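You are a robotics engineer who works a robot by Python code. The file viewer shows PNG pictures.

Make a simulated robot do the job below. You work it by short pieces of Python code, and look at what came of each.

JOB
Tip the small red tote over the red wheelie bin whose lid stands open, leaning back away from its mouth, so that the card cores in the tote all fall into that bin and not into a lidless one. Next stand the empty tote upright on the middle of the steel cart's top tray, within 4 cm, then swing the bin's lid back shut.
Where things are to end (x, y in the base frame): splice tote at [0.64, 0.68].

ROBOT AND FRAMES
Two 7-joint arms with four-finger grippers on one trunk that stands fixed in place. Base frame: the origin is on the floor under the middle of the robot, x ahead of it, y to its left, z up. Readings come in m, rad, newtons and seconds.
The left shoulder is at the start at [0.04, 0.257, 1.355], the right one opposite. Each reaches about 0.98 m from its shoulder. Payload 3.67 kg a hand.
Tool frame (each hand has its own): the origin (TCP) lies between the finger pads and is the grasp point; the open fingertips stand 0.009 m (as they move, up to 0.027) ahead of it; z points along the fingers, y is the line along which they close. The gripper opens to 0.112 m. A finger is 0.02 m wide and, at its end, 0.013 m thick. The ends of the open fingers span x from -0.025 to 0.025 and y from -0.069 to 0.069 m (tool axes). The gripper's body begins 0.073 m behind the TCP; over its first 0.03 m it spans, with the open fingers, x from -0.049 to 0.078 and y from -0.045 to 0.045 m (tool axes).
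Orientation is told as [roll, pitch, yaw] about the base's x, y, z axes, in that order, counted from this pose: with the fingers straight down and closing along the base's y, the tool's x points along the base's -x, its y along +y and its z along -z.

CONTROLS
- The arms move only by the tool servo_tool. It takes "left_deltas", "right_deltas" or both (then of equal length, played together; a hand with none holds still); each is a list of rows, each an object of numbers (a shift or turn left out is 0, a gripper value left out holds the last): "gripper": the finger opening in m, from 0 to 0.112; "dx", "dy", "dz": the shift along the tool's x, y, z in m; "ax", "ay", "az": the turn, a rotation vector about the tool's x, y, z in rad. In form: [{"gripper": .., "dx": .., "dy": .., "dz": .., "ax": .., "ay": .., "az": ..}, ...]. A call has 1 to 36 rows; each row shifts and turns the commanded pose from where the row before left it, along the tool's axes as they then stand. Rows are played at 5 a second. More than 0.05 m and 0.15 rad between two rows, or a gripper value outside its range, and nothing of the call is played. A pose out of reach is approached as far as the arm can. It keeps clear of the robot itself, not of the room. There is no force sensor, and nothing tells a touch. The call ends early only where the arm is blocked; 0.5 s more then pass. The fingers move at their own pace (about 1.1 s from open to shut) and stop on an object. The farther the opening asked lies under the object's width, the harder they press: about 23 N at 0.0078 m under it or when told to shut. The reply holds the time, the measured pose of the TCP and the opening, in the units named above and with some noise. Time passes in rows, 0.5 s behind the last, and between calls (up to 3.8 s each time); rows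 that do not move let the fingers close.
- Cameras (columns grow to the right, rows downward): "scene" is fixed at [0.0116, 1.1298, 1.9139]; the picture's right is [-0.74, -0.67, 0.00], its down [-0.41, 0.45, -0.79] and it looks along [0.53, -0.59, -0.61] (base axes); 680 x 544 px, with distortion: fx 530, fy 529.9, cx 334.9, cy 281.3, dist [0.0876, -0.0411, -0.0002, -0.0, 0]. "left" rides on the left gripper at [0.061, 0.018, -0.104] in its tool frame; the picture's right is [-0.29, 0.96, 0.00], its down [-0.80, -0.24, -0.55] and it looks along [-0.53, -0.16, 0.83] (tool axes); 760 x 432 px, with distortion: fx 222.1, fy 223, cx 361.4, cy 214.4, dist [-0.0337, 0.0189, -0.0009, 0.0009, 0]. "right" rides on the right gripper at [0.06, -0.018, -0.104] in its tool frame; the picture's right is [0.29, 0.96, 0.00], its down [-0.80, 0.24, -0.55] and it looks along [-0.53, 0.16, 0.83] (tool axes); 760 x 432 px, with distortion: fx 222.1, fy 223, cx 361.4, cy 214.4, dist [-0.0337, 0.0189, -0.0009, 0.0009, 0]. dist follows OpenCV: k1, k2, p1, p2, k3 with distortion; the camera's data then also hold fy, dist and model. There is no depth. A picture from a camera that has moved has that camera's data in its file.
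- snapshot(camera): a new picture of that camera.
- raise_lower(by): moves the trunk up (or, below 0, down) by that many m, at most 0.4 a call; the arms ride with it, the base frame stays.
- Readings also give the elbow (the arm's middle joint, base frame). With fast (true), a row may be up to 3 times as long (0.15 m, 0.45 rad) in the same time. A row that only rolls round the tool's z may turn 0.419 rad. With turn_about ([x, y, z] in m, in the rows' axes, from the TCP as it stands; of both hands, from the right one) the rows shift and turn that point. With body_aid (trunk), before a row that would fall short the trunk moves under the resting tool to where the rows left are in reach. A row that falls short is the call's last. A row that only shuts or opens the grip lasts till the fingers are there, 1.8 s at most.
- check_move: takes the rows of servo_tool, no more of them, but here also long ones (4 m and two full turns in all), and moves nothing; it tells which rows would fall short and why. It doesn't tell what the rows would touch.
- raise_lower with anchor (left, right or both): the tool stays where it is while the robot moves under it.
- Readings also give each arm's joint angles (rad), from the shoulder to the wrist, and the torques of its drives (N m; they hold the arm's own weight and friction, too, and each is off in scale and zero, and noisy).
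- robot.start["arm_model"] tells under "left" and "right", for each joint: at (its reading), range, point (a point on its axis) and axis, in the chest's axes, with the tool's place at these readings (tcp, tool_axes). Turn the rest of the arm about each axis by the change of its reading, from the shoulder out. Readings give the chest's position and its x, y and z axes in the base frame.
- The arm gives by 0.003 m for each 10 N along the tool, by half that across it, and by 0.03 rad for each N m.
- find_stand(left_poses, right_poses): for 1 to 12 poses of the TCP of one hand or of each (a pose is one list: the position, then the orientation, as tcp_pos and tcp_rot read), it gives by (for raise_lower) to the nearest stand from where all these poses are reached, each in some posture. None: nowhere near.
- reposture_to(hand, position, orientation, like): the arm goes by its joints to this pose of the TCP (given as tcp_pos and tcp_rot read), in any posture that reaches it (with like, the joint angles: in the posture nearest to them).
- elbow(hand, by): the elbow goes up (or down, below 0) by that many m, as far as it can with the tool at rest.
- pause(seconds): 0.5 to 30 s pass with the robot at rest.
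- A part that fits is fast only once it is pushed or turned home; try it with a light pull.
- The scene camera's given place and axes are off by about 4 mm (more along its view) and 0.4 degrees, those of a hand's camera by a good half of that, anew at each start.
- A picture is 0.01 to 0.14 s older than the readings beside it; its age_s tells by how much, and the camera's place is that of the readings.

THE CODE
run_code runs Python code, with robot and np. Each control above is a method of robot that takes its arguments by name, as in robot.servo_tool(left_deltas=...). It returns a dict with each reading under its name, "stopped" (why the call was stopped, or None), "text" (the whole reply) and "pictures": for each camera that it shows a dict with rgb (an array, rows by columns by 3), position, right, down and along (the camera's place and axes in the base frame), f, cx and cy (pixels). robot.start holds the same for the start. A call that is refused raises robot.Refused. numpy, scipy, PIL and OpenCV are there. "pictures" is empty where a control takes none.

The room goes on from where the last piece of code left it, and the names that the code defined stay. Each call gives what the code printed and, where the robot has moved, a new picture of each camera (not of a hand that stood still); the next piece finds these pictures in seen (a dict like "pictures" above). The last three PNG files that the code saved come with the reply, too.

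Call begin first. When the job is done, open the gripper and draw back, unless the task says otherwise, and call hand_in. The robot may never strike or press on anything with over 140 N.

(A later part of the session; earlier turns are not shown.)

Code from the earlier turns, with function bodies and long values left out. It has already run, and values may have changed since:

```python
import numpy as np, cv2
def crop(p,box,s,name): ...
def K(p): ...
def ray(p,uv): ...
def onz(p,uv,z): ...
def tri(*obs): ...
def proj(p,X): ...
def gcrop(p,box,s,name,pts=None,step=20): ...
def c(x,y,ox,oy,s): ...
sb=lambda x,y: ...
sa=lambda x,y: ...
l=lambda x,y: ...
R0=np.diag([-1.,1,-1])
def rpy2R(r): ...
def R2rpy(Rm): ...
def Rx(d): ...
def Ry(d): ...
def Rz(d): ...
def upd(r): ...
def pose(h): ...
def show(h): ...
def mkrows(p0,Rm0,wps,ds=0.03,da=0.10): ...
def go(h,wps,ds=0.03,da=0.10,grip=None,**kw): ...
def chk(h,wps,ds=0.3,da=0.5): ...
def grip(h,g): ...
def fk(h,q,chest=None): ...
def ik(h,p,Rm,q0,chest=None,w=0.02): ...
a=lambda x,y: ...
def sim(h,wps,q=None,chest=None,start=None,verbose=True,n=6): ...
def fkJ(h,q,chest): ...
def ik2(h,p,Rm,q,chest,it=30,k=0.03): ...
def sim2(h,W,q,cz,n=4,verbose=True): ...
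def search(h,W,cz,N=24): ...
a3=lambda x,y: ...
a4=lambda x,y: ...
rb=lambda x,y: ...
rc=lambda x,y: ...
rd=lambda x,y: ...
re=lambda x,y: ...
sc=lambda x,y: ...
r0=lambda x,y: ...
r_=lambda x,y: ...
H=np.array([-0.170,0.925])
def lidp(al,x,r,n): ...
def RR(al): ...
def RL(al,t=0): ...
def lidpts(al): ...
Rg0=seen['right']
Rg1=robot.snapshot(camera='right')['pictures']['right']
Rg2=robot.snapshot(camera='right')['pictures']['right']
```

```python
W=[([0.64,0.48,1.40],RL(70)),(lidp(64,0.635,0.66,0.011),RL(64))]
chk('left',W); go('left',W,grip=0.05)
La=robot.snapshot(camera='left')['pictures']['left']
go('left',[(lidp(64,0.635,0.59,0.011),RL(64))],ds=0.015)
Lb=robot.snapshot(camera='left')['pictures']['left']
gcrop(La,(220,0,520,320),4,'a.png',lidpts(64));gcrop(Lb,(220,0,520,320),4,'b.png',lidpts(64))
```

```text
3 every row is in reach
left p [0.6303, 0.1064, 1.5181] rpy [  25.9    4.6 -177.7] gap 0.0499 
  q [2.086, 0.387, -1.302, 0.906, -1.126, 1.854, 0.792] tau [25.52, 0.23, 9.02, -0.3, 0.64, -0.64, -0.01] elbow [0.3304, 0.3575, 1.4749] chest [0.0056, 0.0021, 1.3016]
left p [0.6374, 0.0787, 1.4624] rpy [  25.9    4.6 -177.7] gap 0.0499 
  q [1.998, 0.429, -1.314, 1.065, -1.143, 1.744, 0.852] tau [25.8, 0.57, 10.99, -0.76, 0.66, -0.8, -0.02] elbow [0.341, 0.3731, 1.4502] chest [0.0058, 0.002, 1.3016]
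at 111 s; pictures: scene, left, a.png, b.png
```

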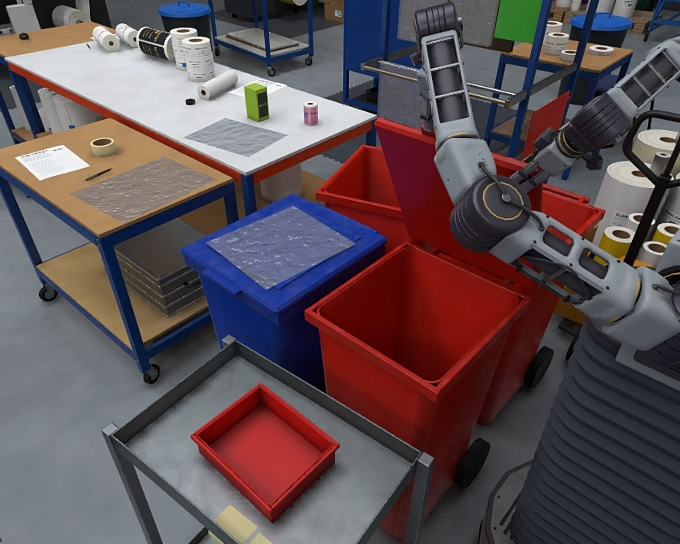

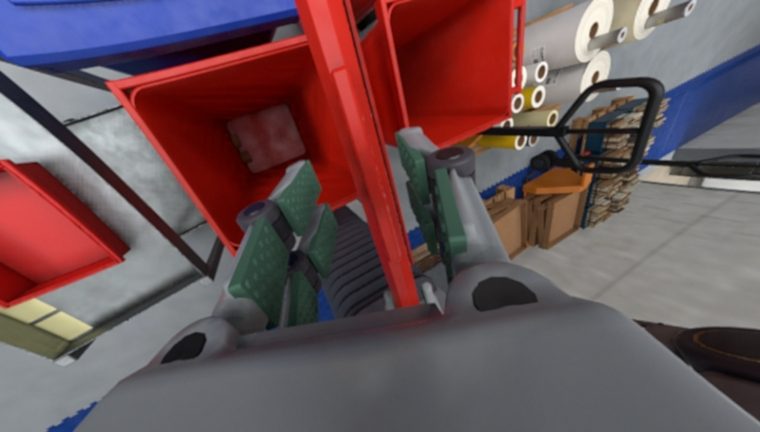

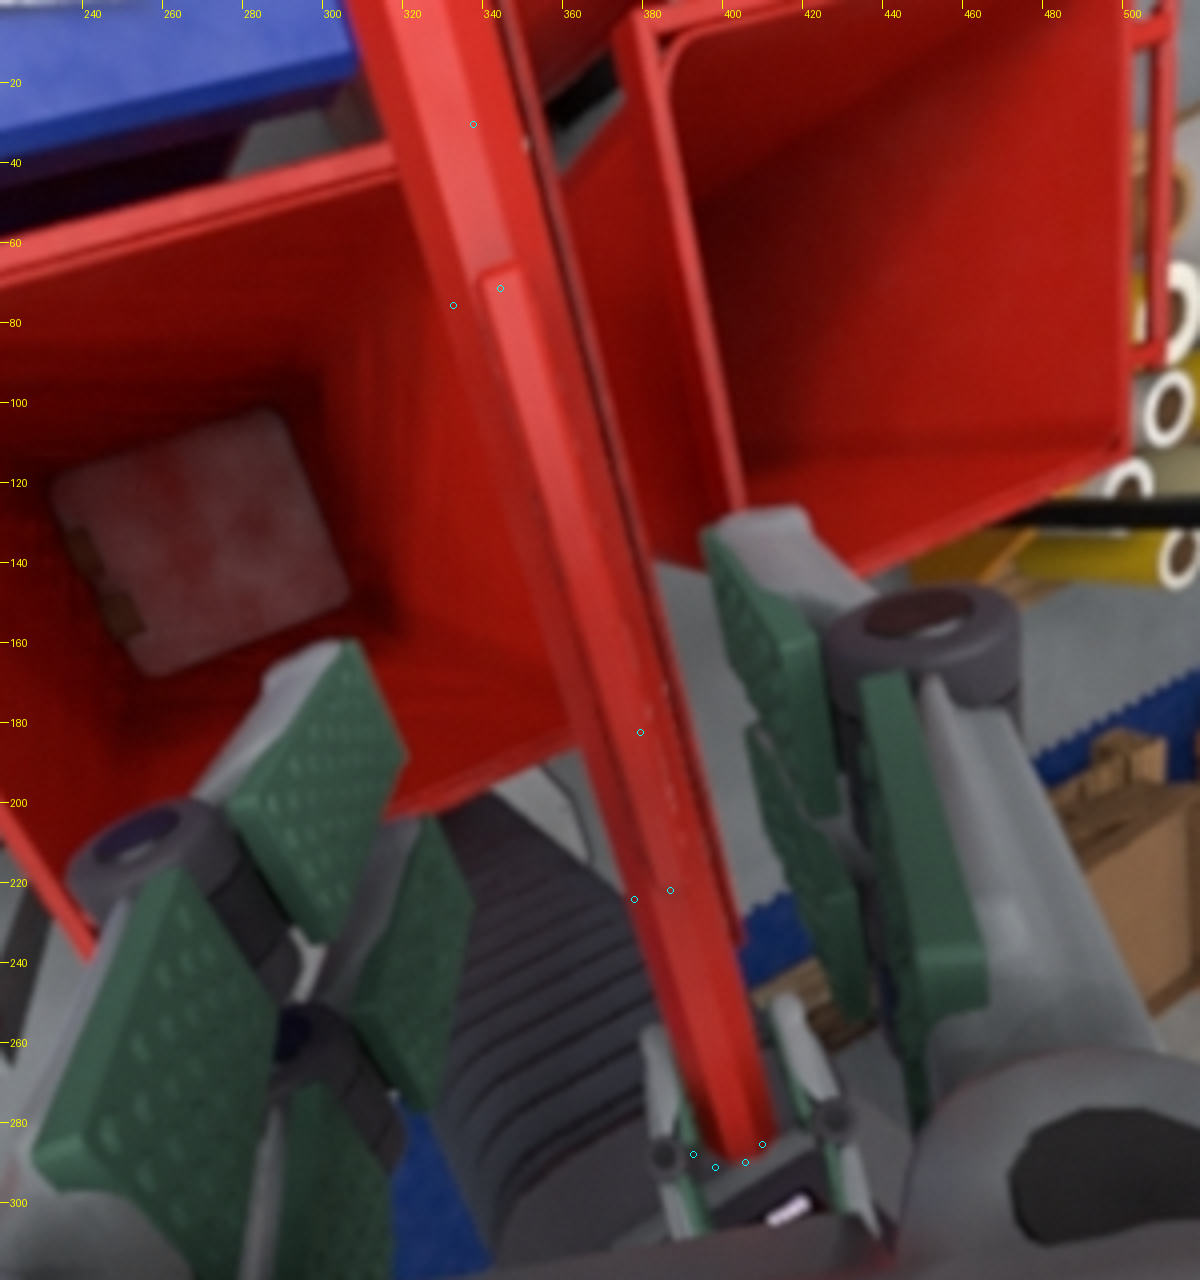

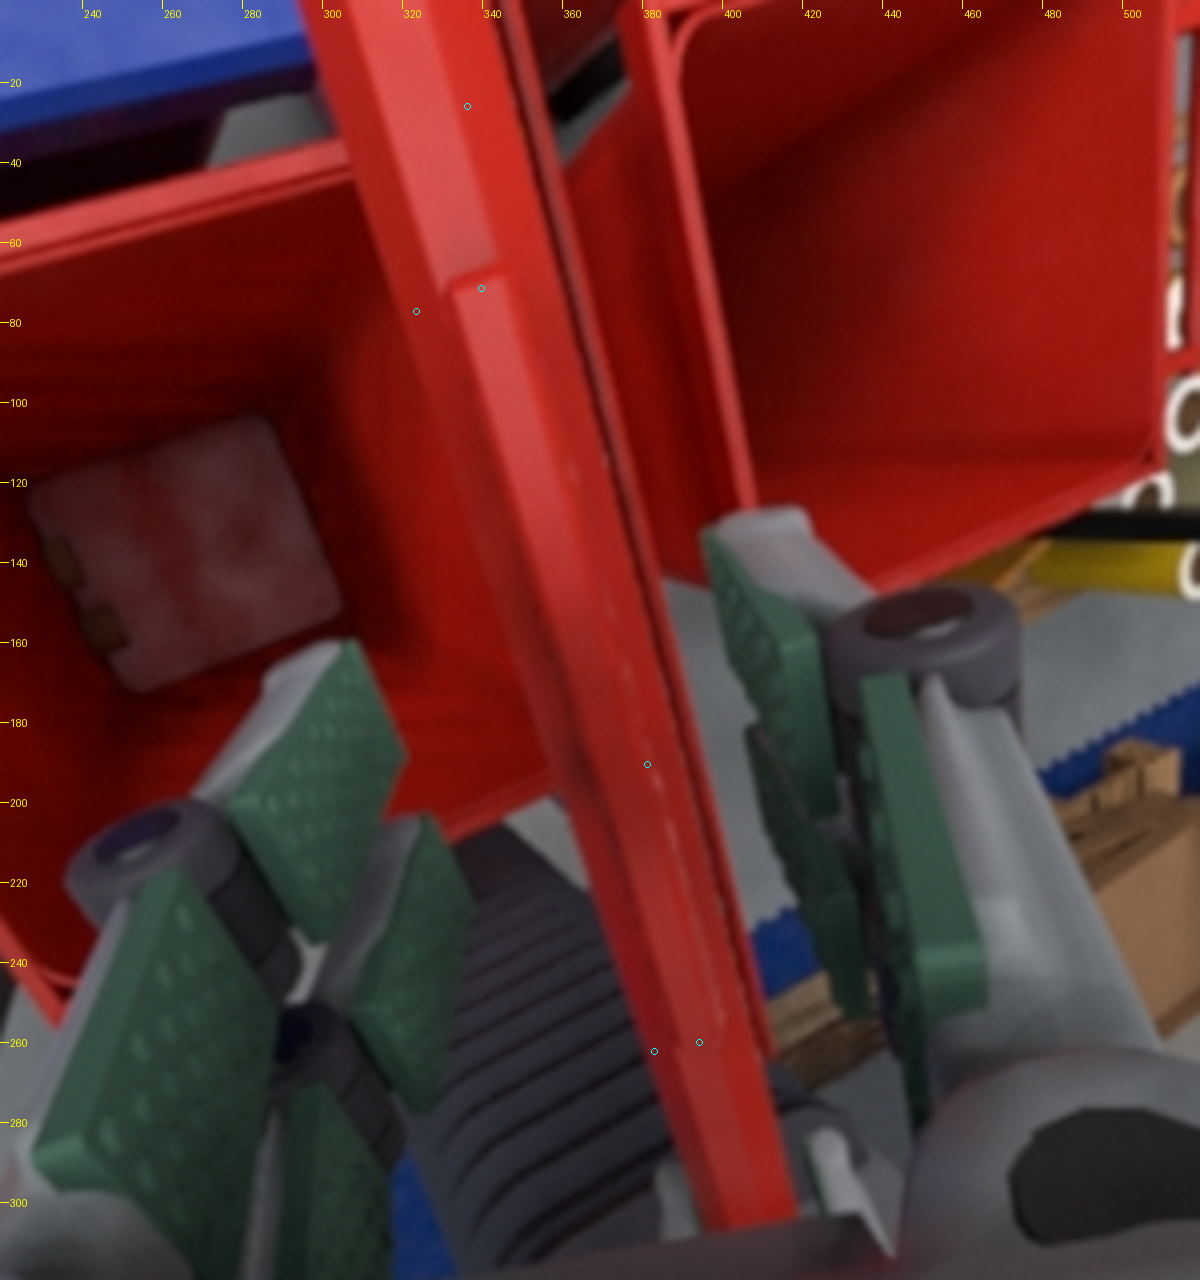

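```python
la=lambda x,y:(La,c(x,y,220,0,4)); lb=lambda x,y:(Lb,c(x,y,220,0,4)); g2=lambda x,y:(Rg2,c(x,y,260,100,4))
def pol(X):
    d=X[1:]-H; return round(float(np.hypot(*d)),4), round(float(np.degrees(np.arctan2(d[1],d[0]))),2)
def onx(o,x):
    a_,d=ray(*o); return a_+d*(x-a_[0])/d[0]
t=tri(la(503,280),lb(480,283));print('tab far tip',t,pol(t[0]))
t=tri(lb(700,1040),g2(258,765),la(672,888));print('tab near tip',t,pol(t[0]))
for nm,u in(('tip',(258,765)),('root',(278,680))): X=onx(g2(*u),t[0][0]);print(nm,X,pol(X))
X=onx(g2(450,540),0.404);print('corner',X,pol(X))
go('left',[(lidp(64.4,0.63,0.560,0.011),RL(64.4))],ds=0.01)
Lc=robot.snapshot(camera='left')['pictures']['left']
Rg3=robot.snapshot(camera='right')['pictures']['right']
gcrop(Rg3,(260,220,400,320),8,'b.png')
```

```text
tab far tip (array([0.703, 0.062, 1.447]), [0.0004, 0.0004]) (0.5713, 66.02)
tab near tip (array([0.545, 0.049, 1.41 ]), [0.0012, 0.0028, 0.0017]) (0.5325, 65.7)
tip [0.545 0.052 1.409] (0.5327, 65.41)
root [0.545 0.043 1.39 ] (0.5119, 65.38)
corner [0.404 0.046 1.389] (0.5116, 65.01)
left p [0.6303, 0.0629, 1.4346] rpy [  25.9    4.6 -177.7] gap 0.0499 
  q [1.97, 0.461, -1.34, 1.173, -1.134, 1.676, 0.899] tau [25.73, 0.62, 11.62, -1.22, 0.61, -0.78, -0.01] elbow [0.3367, 0.384, 1.4389] chest [0.0064, 0.0003, 1.303]
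at 112 s; pictures: scene, left, b.png
```

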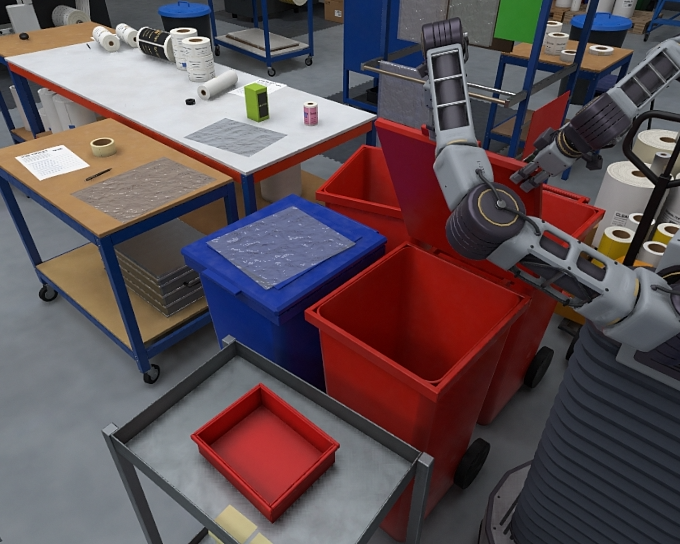

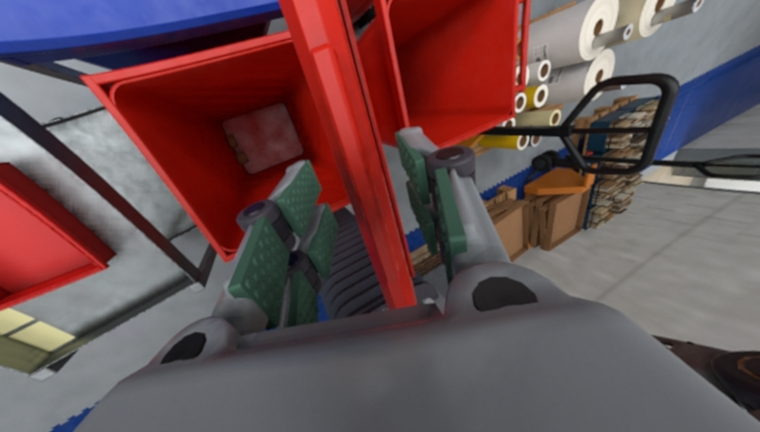

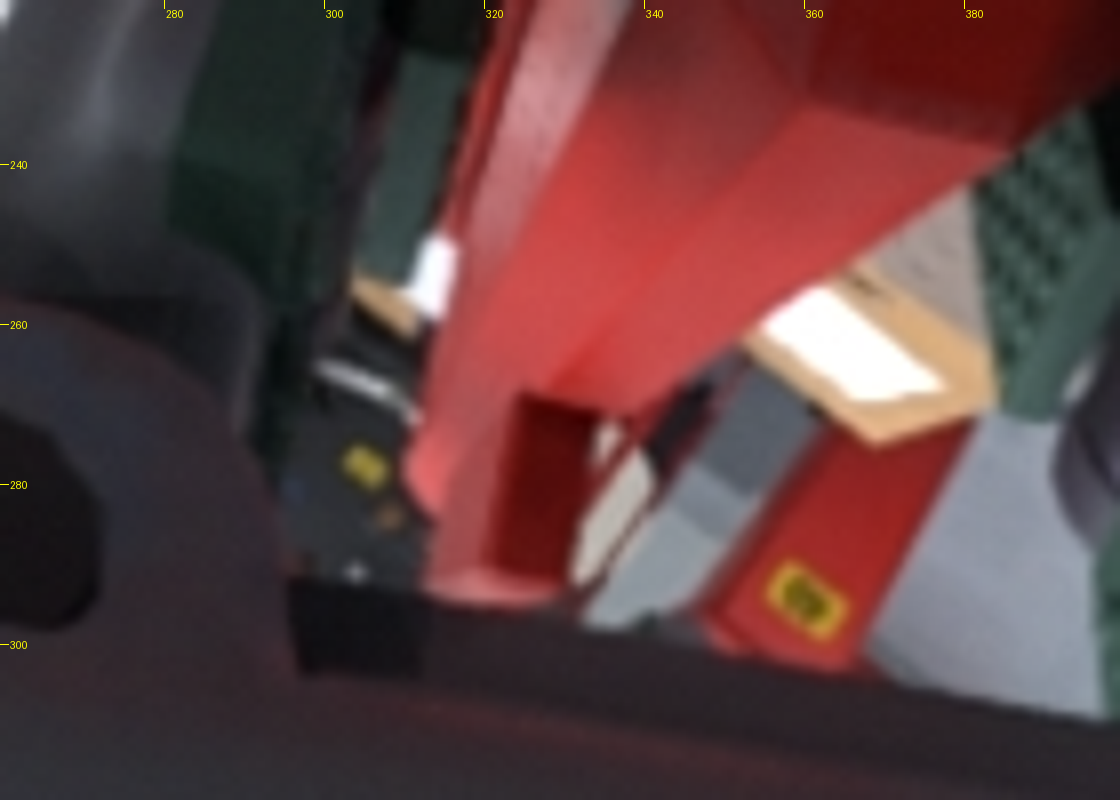

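```python
go('left',[(lidp(64.35,0.63,0.544,0.011),RL(64.35))],ds=0.006)
upd(robot.servo_tool(left_deltas=[{'gripper':0.04},{'gripper':0.03},{'gripper':0.019},{}])); show('left'); print(pol(pose('left')[0]))
Ld=robot.snapshot(camera='left')['pictures']['left']
Rg3=robot.snapshot(camera='right')['pictures']['right']
gcrop(Rg3,(260,220,400,320),8,'b.png');gcrop(Ld,(260,20,480,320),4,'a.png')
```

```text
left p [0.6286, 0.054, 1.4238] rpy [  25.9    4.4 -178.1] gap 0.0499 
  q [1.953, 0.461, -1.346, 1.196, -1.138, 1.658, 0.906] tau [25.93, 0.51, 11.95, -1.1, 0.57, -0.76, 0.02] elbow [0.3433, 0.384, 1.4305] chest [0.0064, 0.0003, 1.303]
left p [0.6286, 0.0538, 1.4239] rpy [  25.9    4.4 -178.1] gap 0.0187 
  q [1.953, 0.461, -1.346, 1.194, -1.138, 1.658, 0.906] tau [25.54, 0.61, 11.94, -1.59, 0.54, -0.72, -0.05] elbow [0.3419, 0.3834, 1.4349] chest [0.0064, 0.0003, 1.303]
(0.5468, 65.84)
at 115 s; pictures: scene, left, b.png, a.png
```

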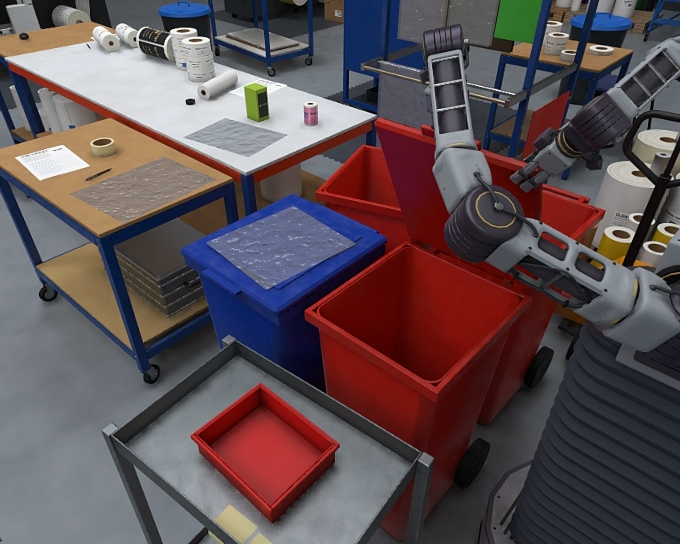

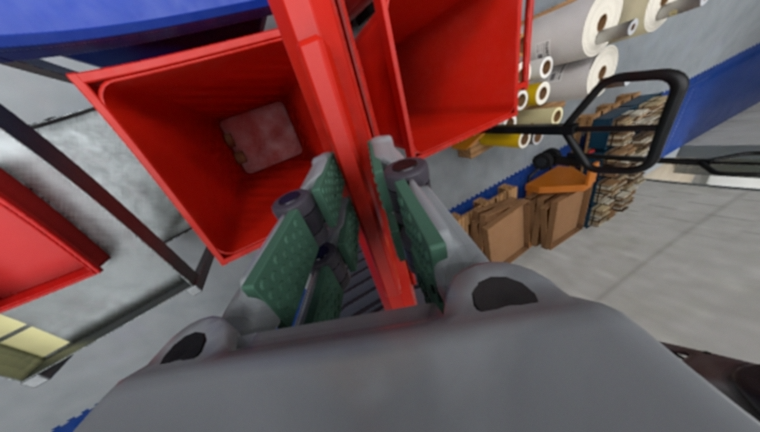

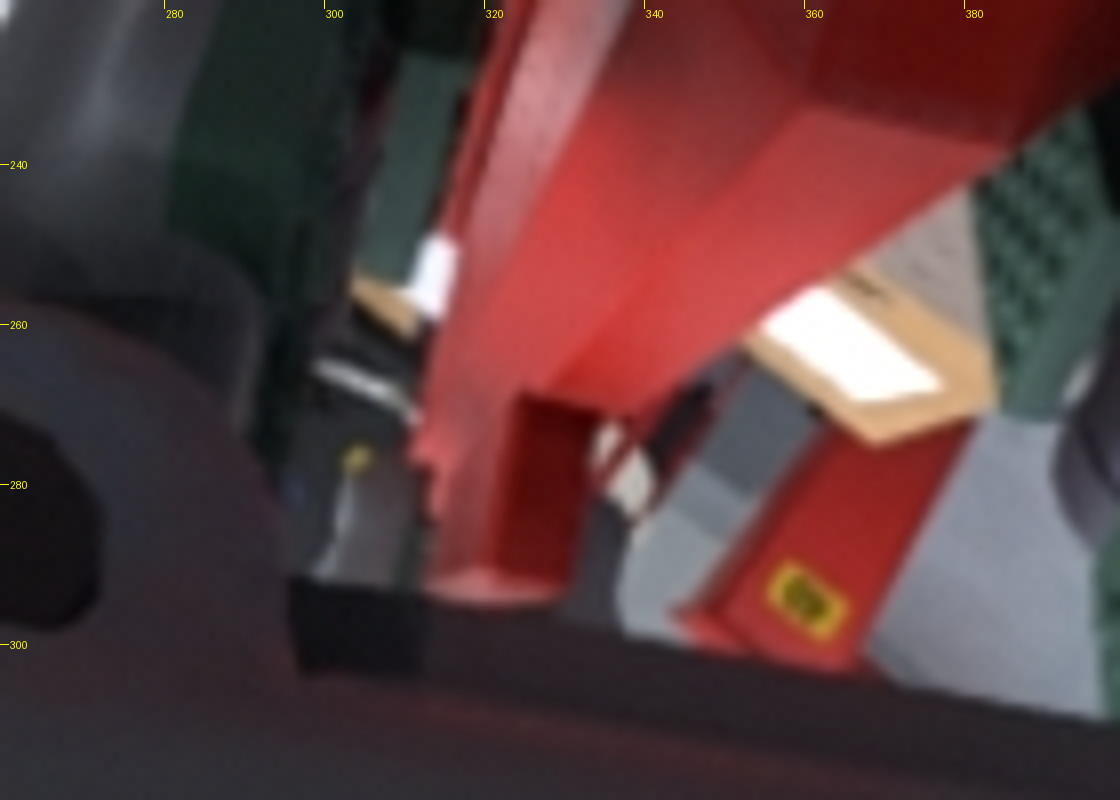

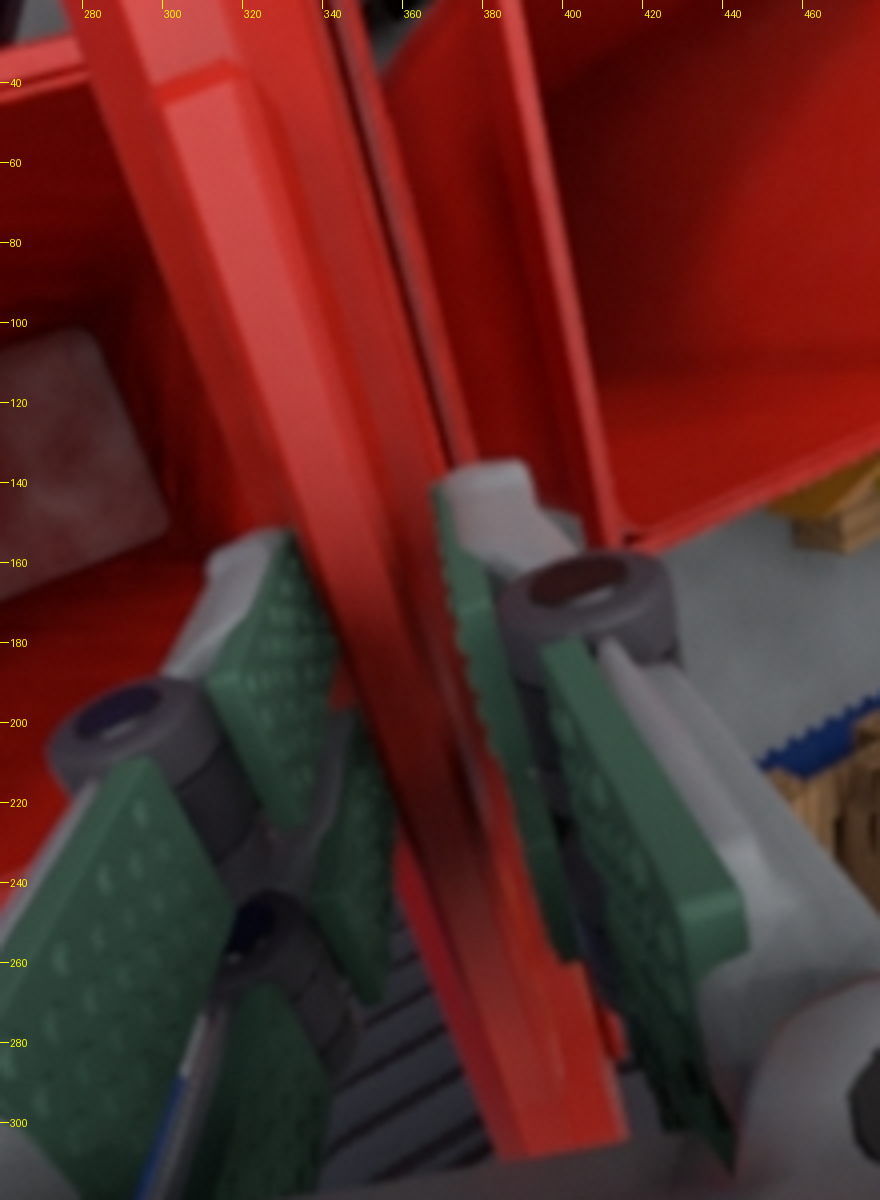

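```python
upd(robot.servo_tool(left_deltas=[{'dz':0.002},{'dz':0.002}])); show('left'); print(pol(pose('left')[0]))
upd(robot.servo_tool(right_deltas=[{'gripper':0.045},{'gripper':0.055},{'gripper':0.07},{},{}])); show('right'); show('left')
Le=robot.snapshot(camera='left')['pictures']['left']
Rg4=robot.snapshot(camera='right')['pictures']['right']
gcrop(Rg4,(260,220,400,320),8,'b.png');gcrop(Le,(260,20,480,320),4,'a.png')
```

```text
left p [0.6295, 0.0535, 1.4172] rpy [  25.9    4.4 -178.1] gap 0.0187 
  q [1.946, 0.463, -1.347, 1.204, -1.141, 1.649, 0.909] tau [25.9, -0.17, 12.0, -1.42, 0.48, -0.74, -0.03] elbow [0.3431, 0.3832, 1.4339] chest [0.0064, 0.0004, 1.303]
(0.5406, 65.58)
right p [0.4225, 0.0319, 1.3734] rpy [-29.3 -30.9  16.8] gap 0.0696 
  q [2.517, 0.187, -1.719, 1.869, -1.299, 1.749, -1.768] tau [14.05, 5.3, 6.9, -7.76, -0.93, 0.55, 0.09] elbow [0.2471, -0.2901, 1.5842] chest [0.0065, 0.0003, 1.303]
left p [0.6296, 0.0535, 1.4173] rpy [  25.7    4.4 -178. ] gap 0.0192 
  q [1.948, 0.463, -1.347, 1.204, -1.141, 1.651, 0.911] tau [26.37, -0.47, 12.33, -0.94, 0.86, -1.01, -0.11] elbow [0.3431, 0.3832, 1.4339] chest [0.0065, 0.0003, 1.303]
at 117 s; pictures: scene, right, left, b.png, a.png
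```

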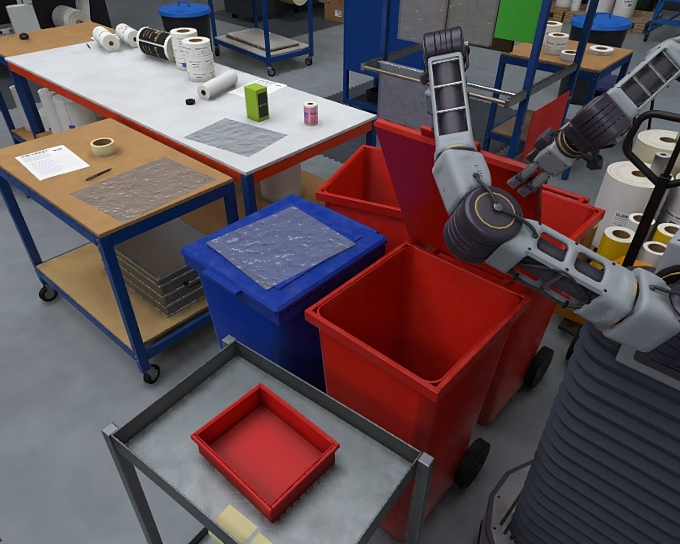

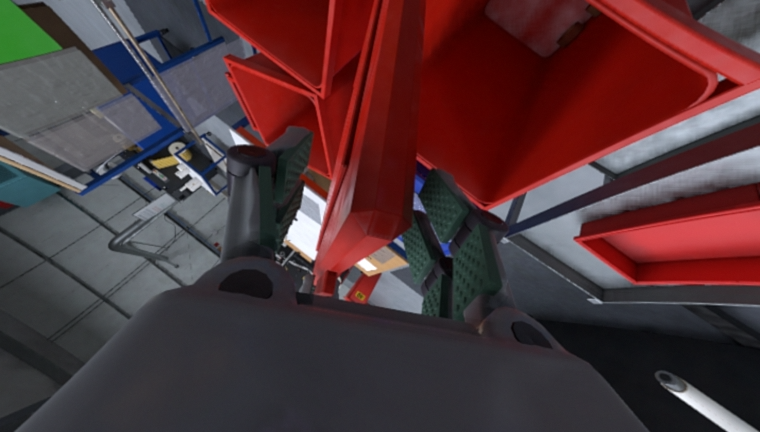

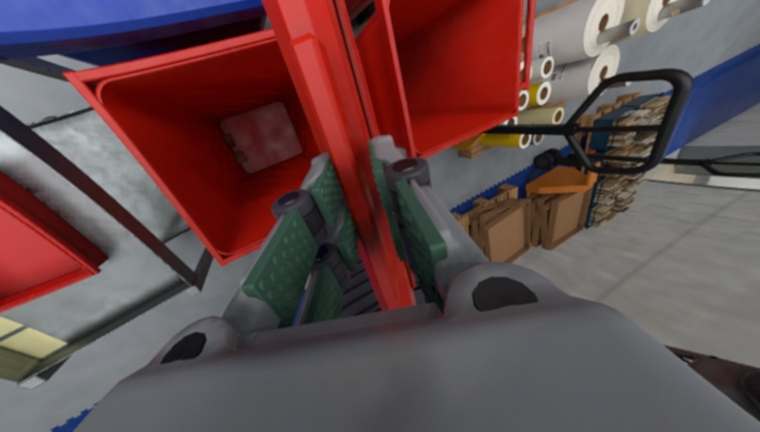

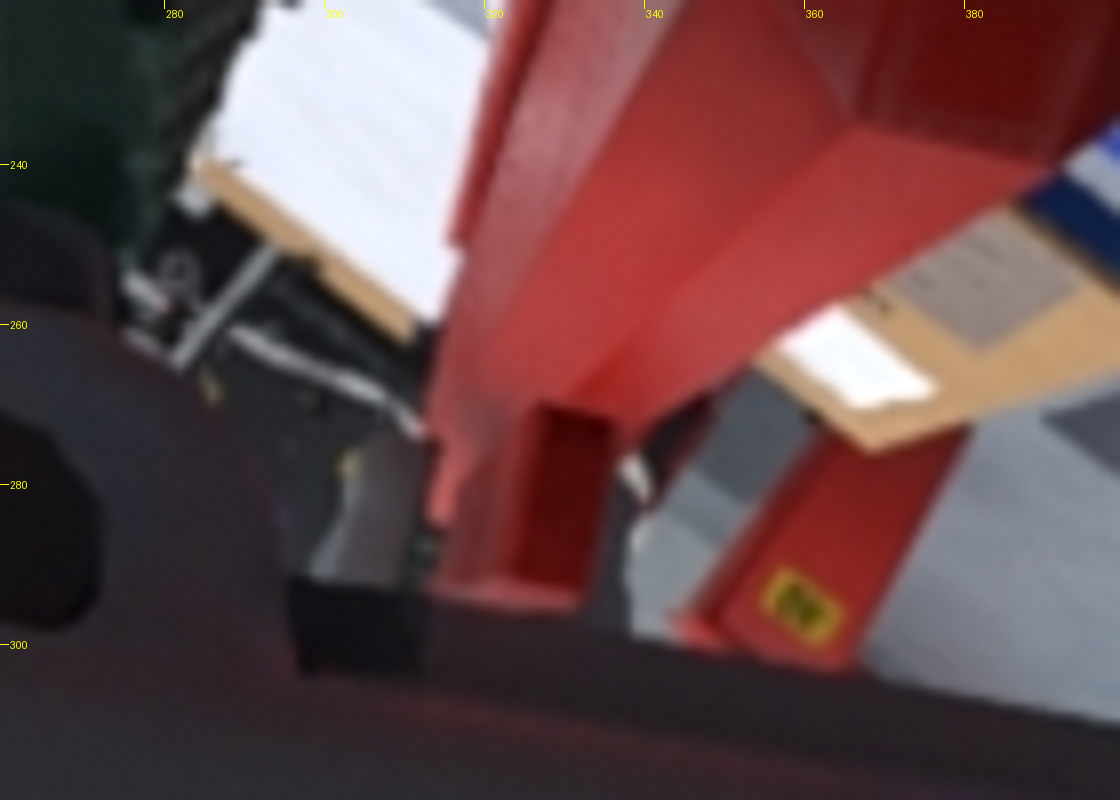

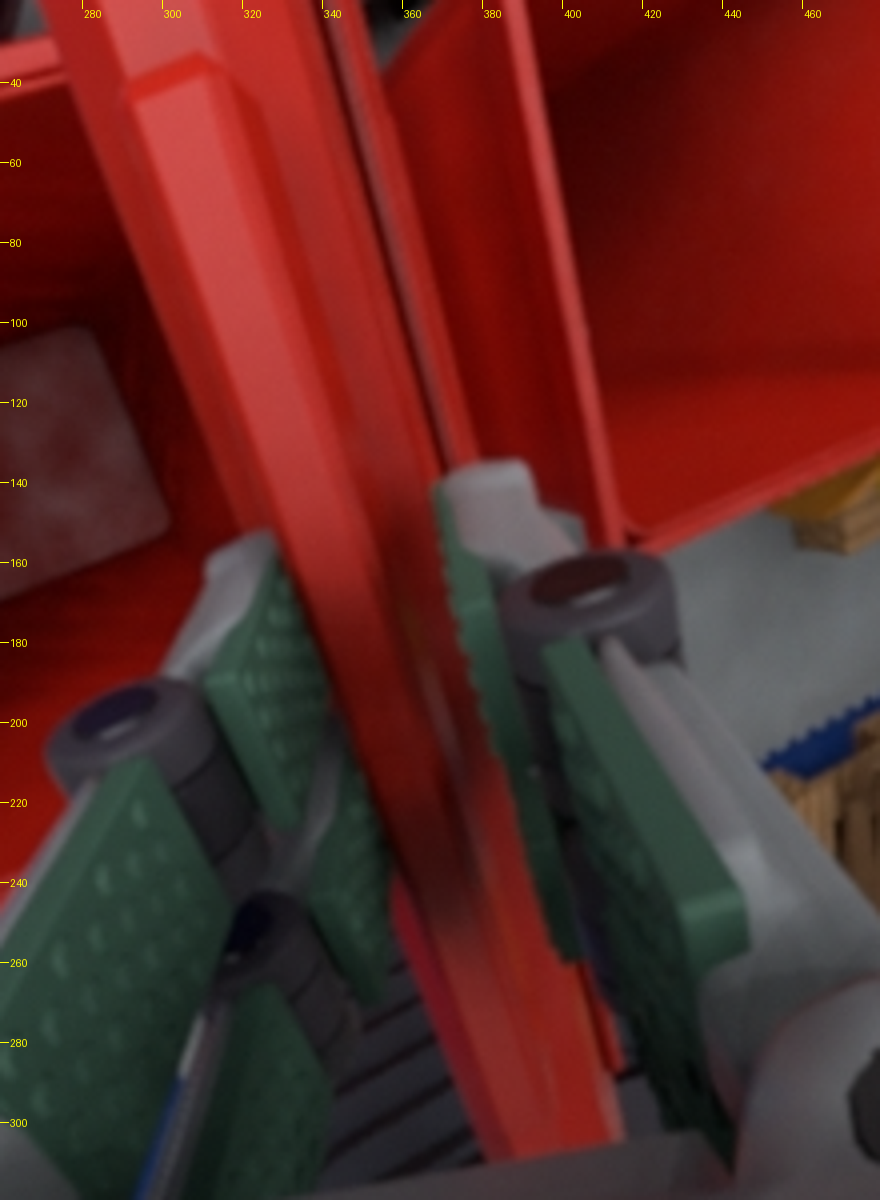

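```python
W=[(lidp(65,0.395,0.55,0.007),RR(65)),(lidp(68,0.39,0.585,0.007),RR(70)),([0.40,-0.18,1.52],Ry(-25)@R0)]
chk('right',W); go('right',W[:1],ds=0.015); go('right',W[1:],ds=0.025); show('left')
```

```text
3 every row is in reach
right p [0.3953, 0.0557, 1.4264] rpy [-29.7 -31.6  16.4] gap 0.0696 
  q [2.583, 0.127, -1.649, 1.754, -1.229, 1.833, -1.803] tau [12.66, 7.06, 6.08, -7.99, -0.97, 0.42, 0.1] elbow [0.2282, -0.2699, 1.6002] chest [0.0062, 0.0006, 1.3027]
right p [0.3997, -0.1796, 1.5221] rpy [ -0.1 -24.9  -0.2] gap 0.0696 
  q [2.566, 0.853, -1.541, 1.862, -1.075, 1.883, -2.046] tau [12.72, -6.71, 6.2, -7.32, -0.54, -0.34, 0.09] elbow [0.175, -0.5007, 1.517] chest [0.0057, -0.0002, 1.3016]
left p [0.6298, 0.0504, 1.4177] rpy [  25.7    4.4 -178. ] gap 0.019 
  q [1.95, 0.459, -1.347, 1.197, -1.141, 1.653, 0.909] tau [25.16, -0.74, 11.8, -0.5, 0.89, -0.89, -0.04] elbow [0.3467, 0.3852, 1.4289] chest [0.0057, -0.0002, 1.3016]
at 123 s; pictures: scene, right
```

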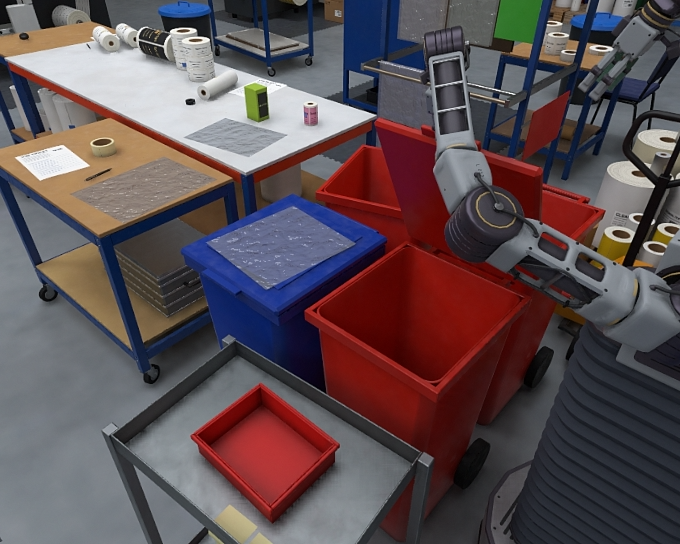

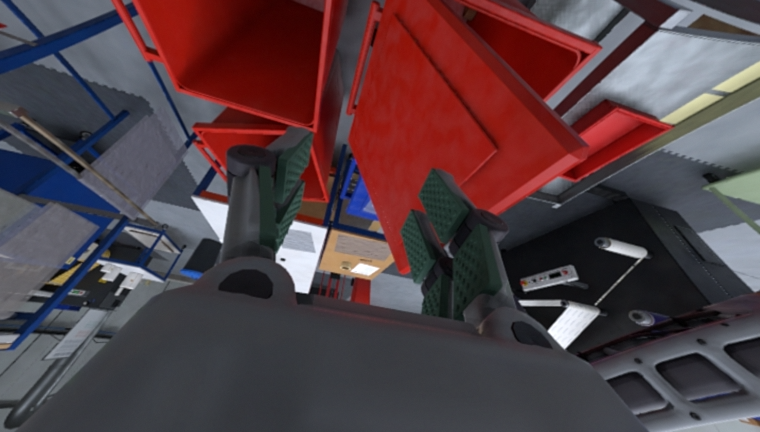

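```python
def tl(al): return np.interp(al,[0,15,64],[12,12,0])
def LW(al,r=0.541): 
    t=tl(al); return (lidp(al,0.63,r,0.011+0.017*np.sin(np.radians(t))),RL(al,t))
chk('left',[LW(al) for al in (55,45,35,25,15,5,-1)])
go('left',[LW(al) for al in np.linspace(64.4,40,17)[1:]],ds=0.025)
print(pol(pose('left')[0]))
Lf=robot.snapshot(camera='left')['pictures']['left']; Sf=robot.snapshot(camera='scene')['pictures']['scene']; Rh=robot.snapshot(camera='right')['pictures']['right']
gcrop(Lf,(260,20,480,320),4,'a.png');gcrop(Sf,(300,120,560,340),4,'b.png',lidpts(39.6));gcrop(Rh,(340,0,640,260),4,'c.png',lidpts(39.6))
```

```text
7 every row is in reach
left p [0.6291, 0.2377, 1.2816] rpy [  44.4    3.4 -176.4] gap 0.0197 
  q [1.583, 1.009, -1.255, 1.492, -0.97, 1.419, 0.574] tau [25.04, -0.98, 15.41, 0.6, 1.66, -0.98, 0.05] elbow [0.2541, 0.539, 1.3152] chest [0.0066, 0.0004, 1.3024]
(0.5416, 41.17)
at 126 s; pictures: scene, left, a.png, b.png, c.png
```

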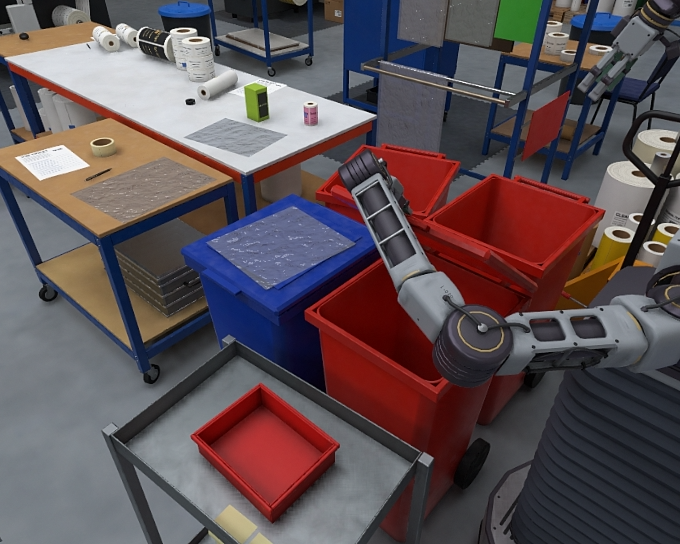

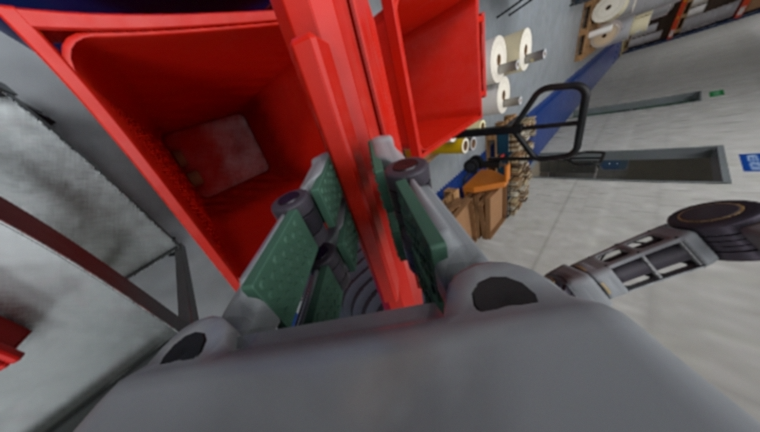

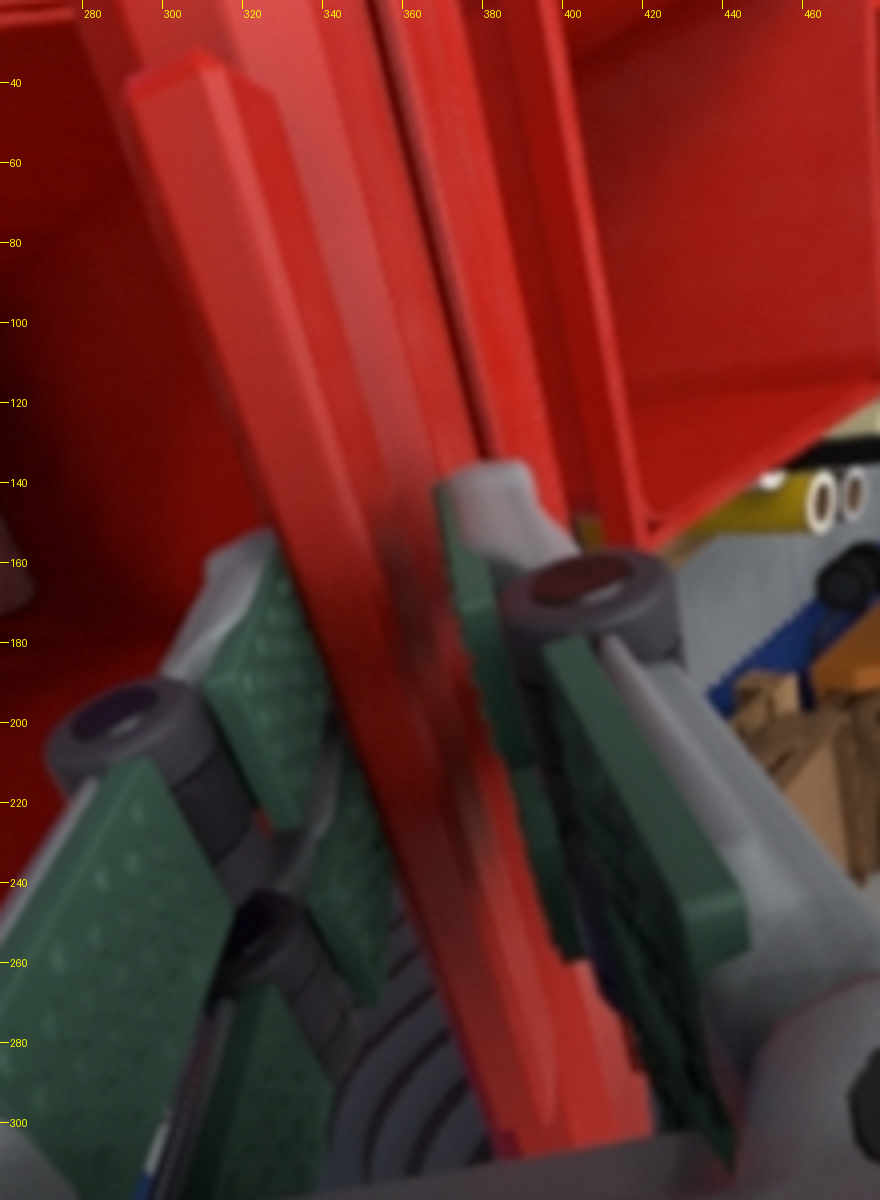

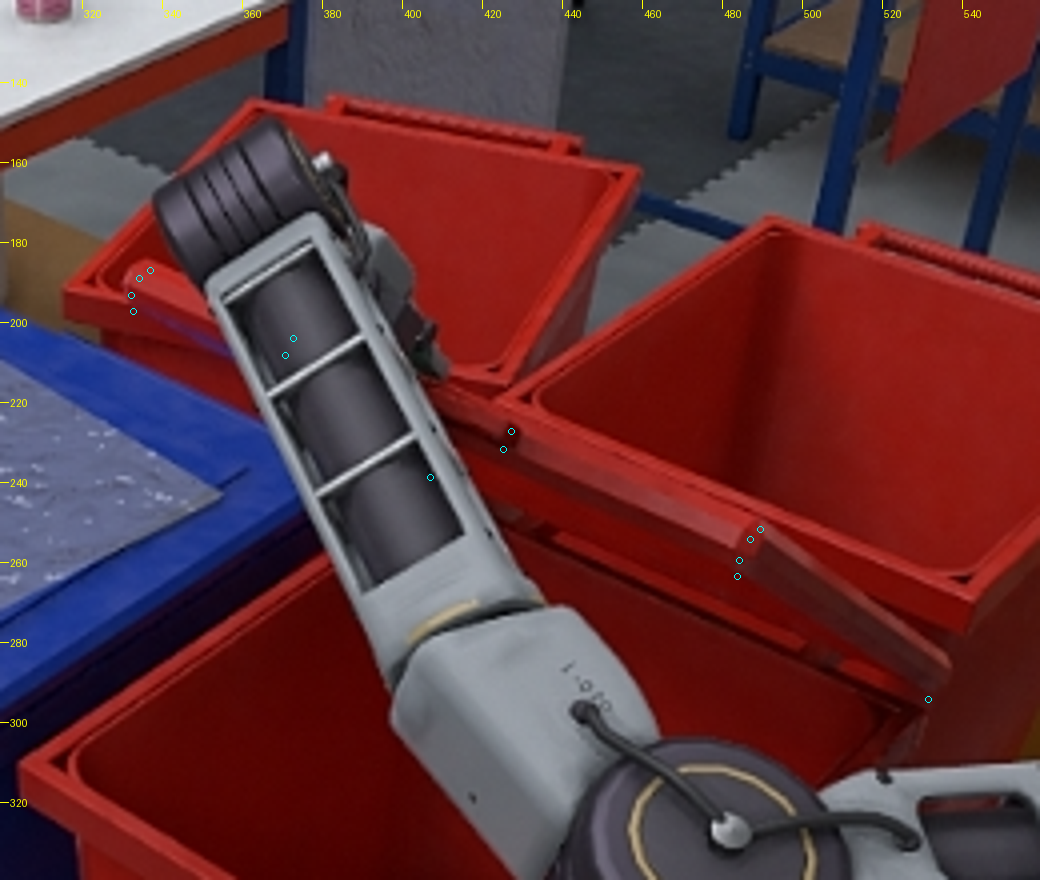

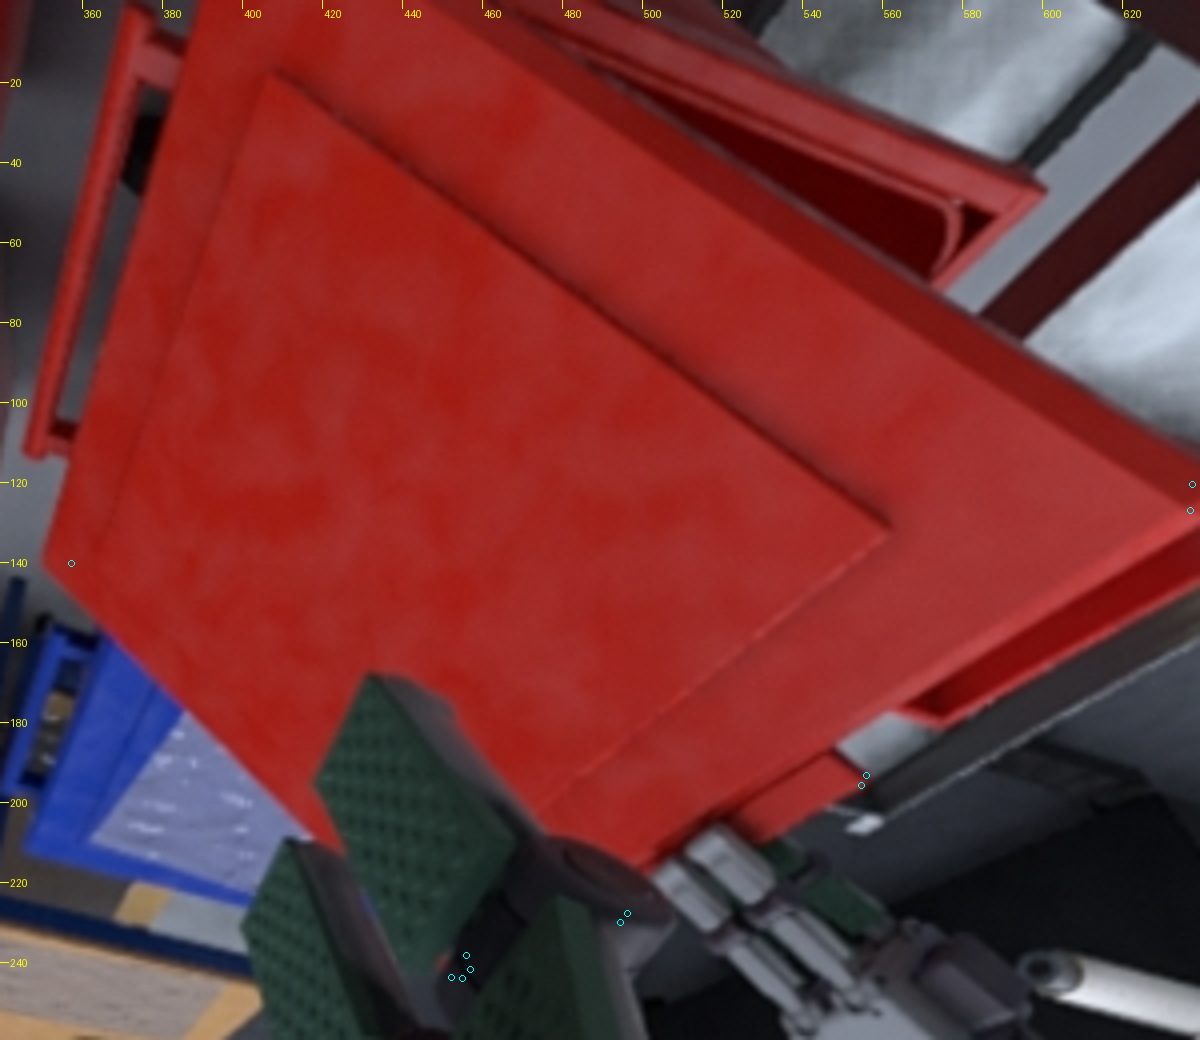

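```python
go('left',[LW(al,0.542) for al in np.linspace(40,7,23)[1:]],ds=0.025)
print(pol(pose('left')[0]))
Lf=robot.snapshot(camera='left')['pictures']['left']; Sf=robot.snapshot(camera='scene')['pictures']['scene']; Rh=robot.snapshot(camera='right')['pictures']['right']
gcrop(Sf,(260,220,560,460),4,'b.png',lidpts(6.6));gcrop(Rh,(440,0,640,200),5,'c.png',lidpts(6.6))
```

```text
left p [0.6326, 0.369, 1.0053] rpy [  71.2    1.5 -175.4] gap 0.0197 
  q [1.009, 1.009, -1.234, 1.018, -0.473, 1.417, -0.274] tau [24.29, 6.55, 12.92, 3.83, 2.62, 0.59, -0.03] elbow [0.2249, 0.5416, 1.1939] chest [0.0045, 0.0029, 1.2985]
(0.5449, 8.47)
at 131 s; pictures: scene, left, b.png, c.png
```

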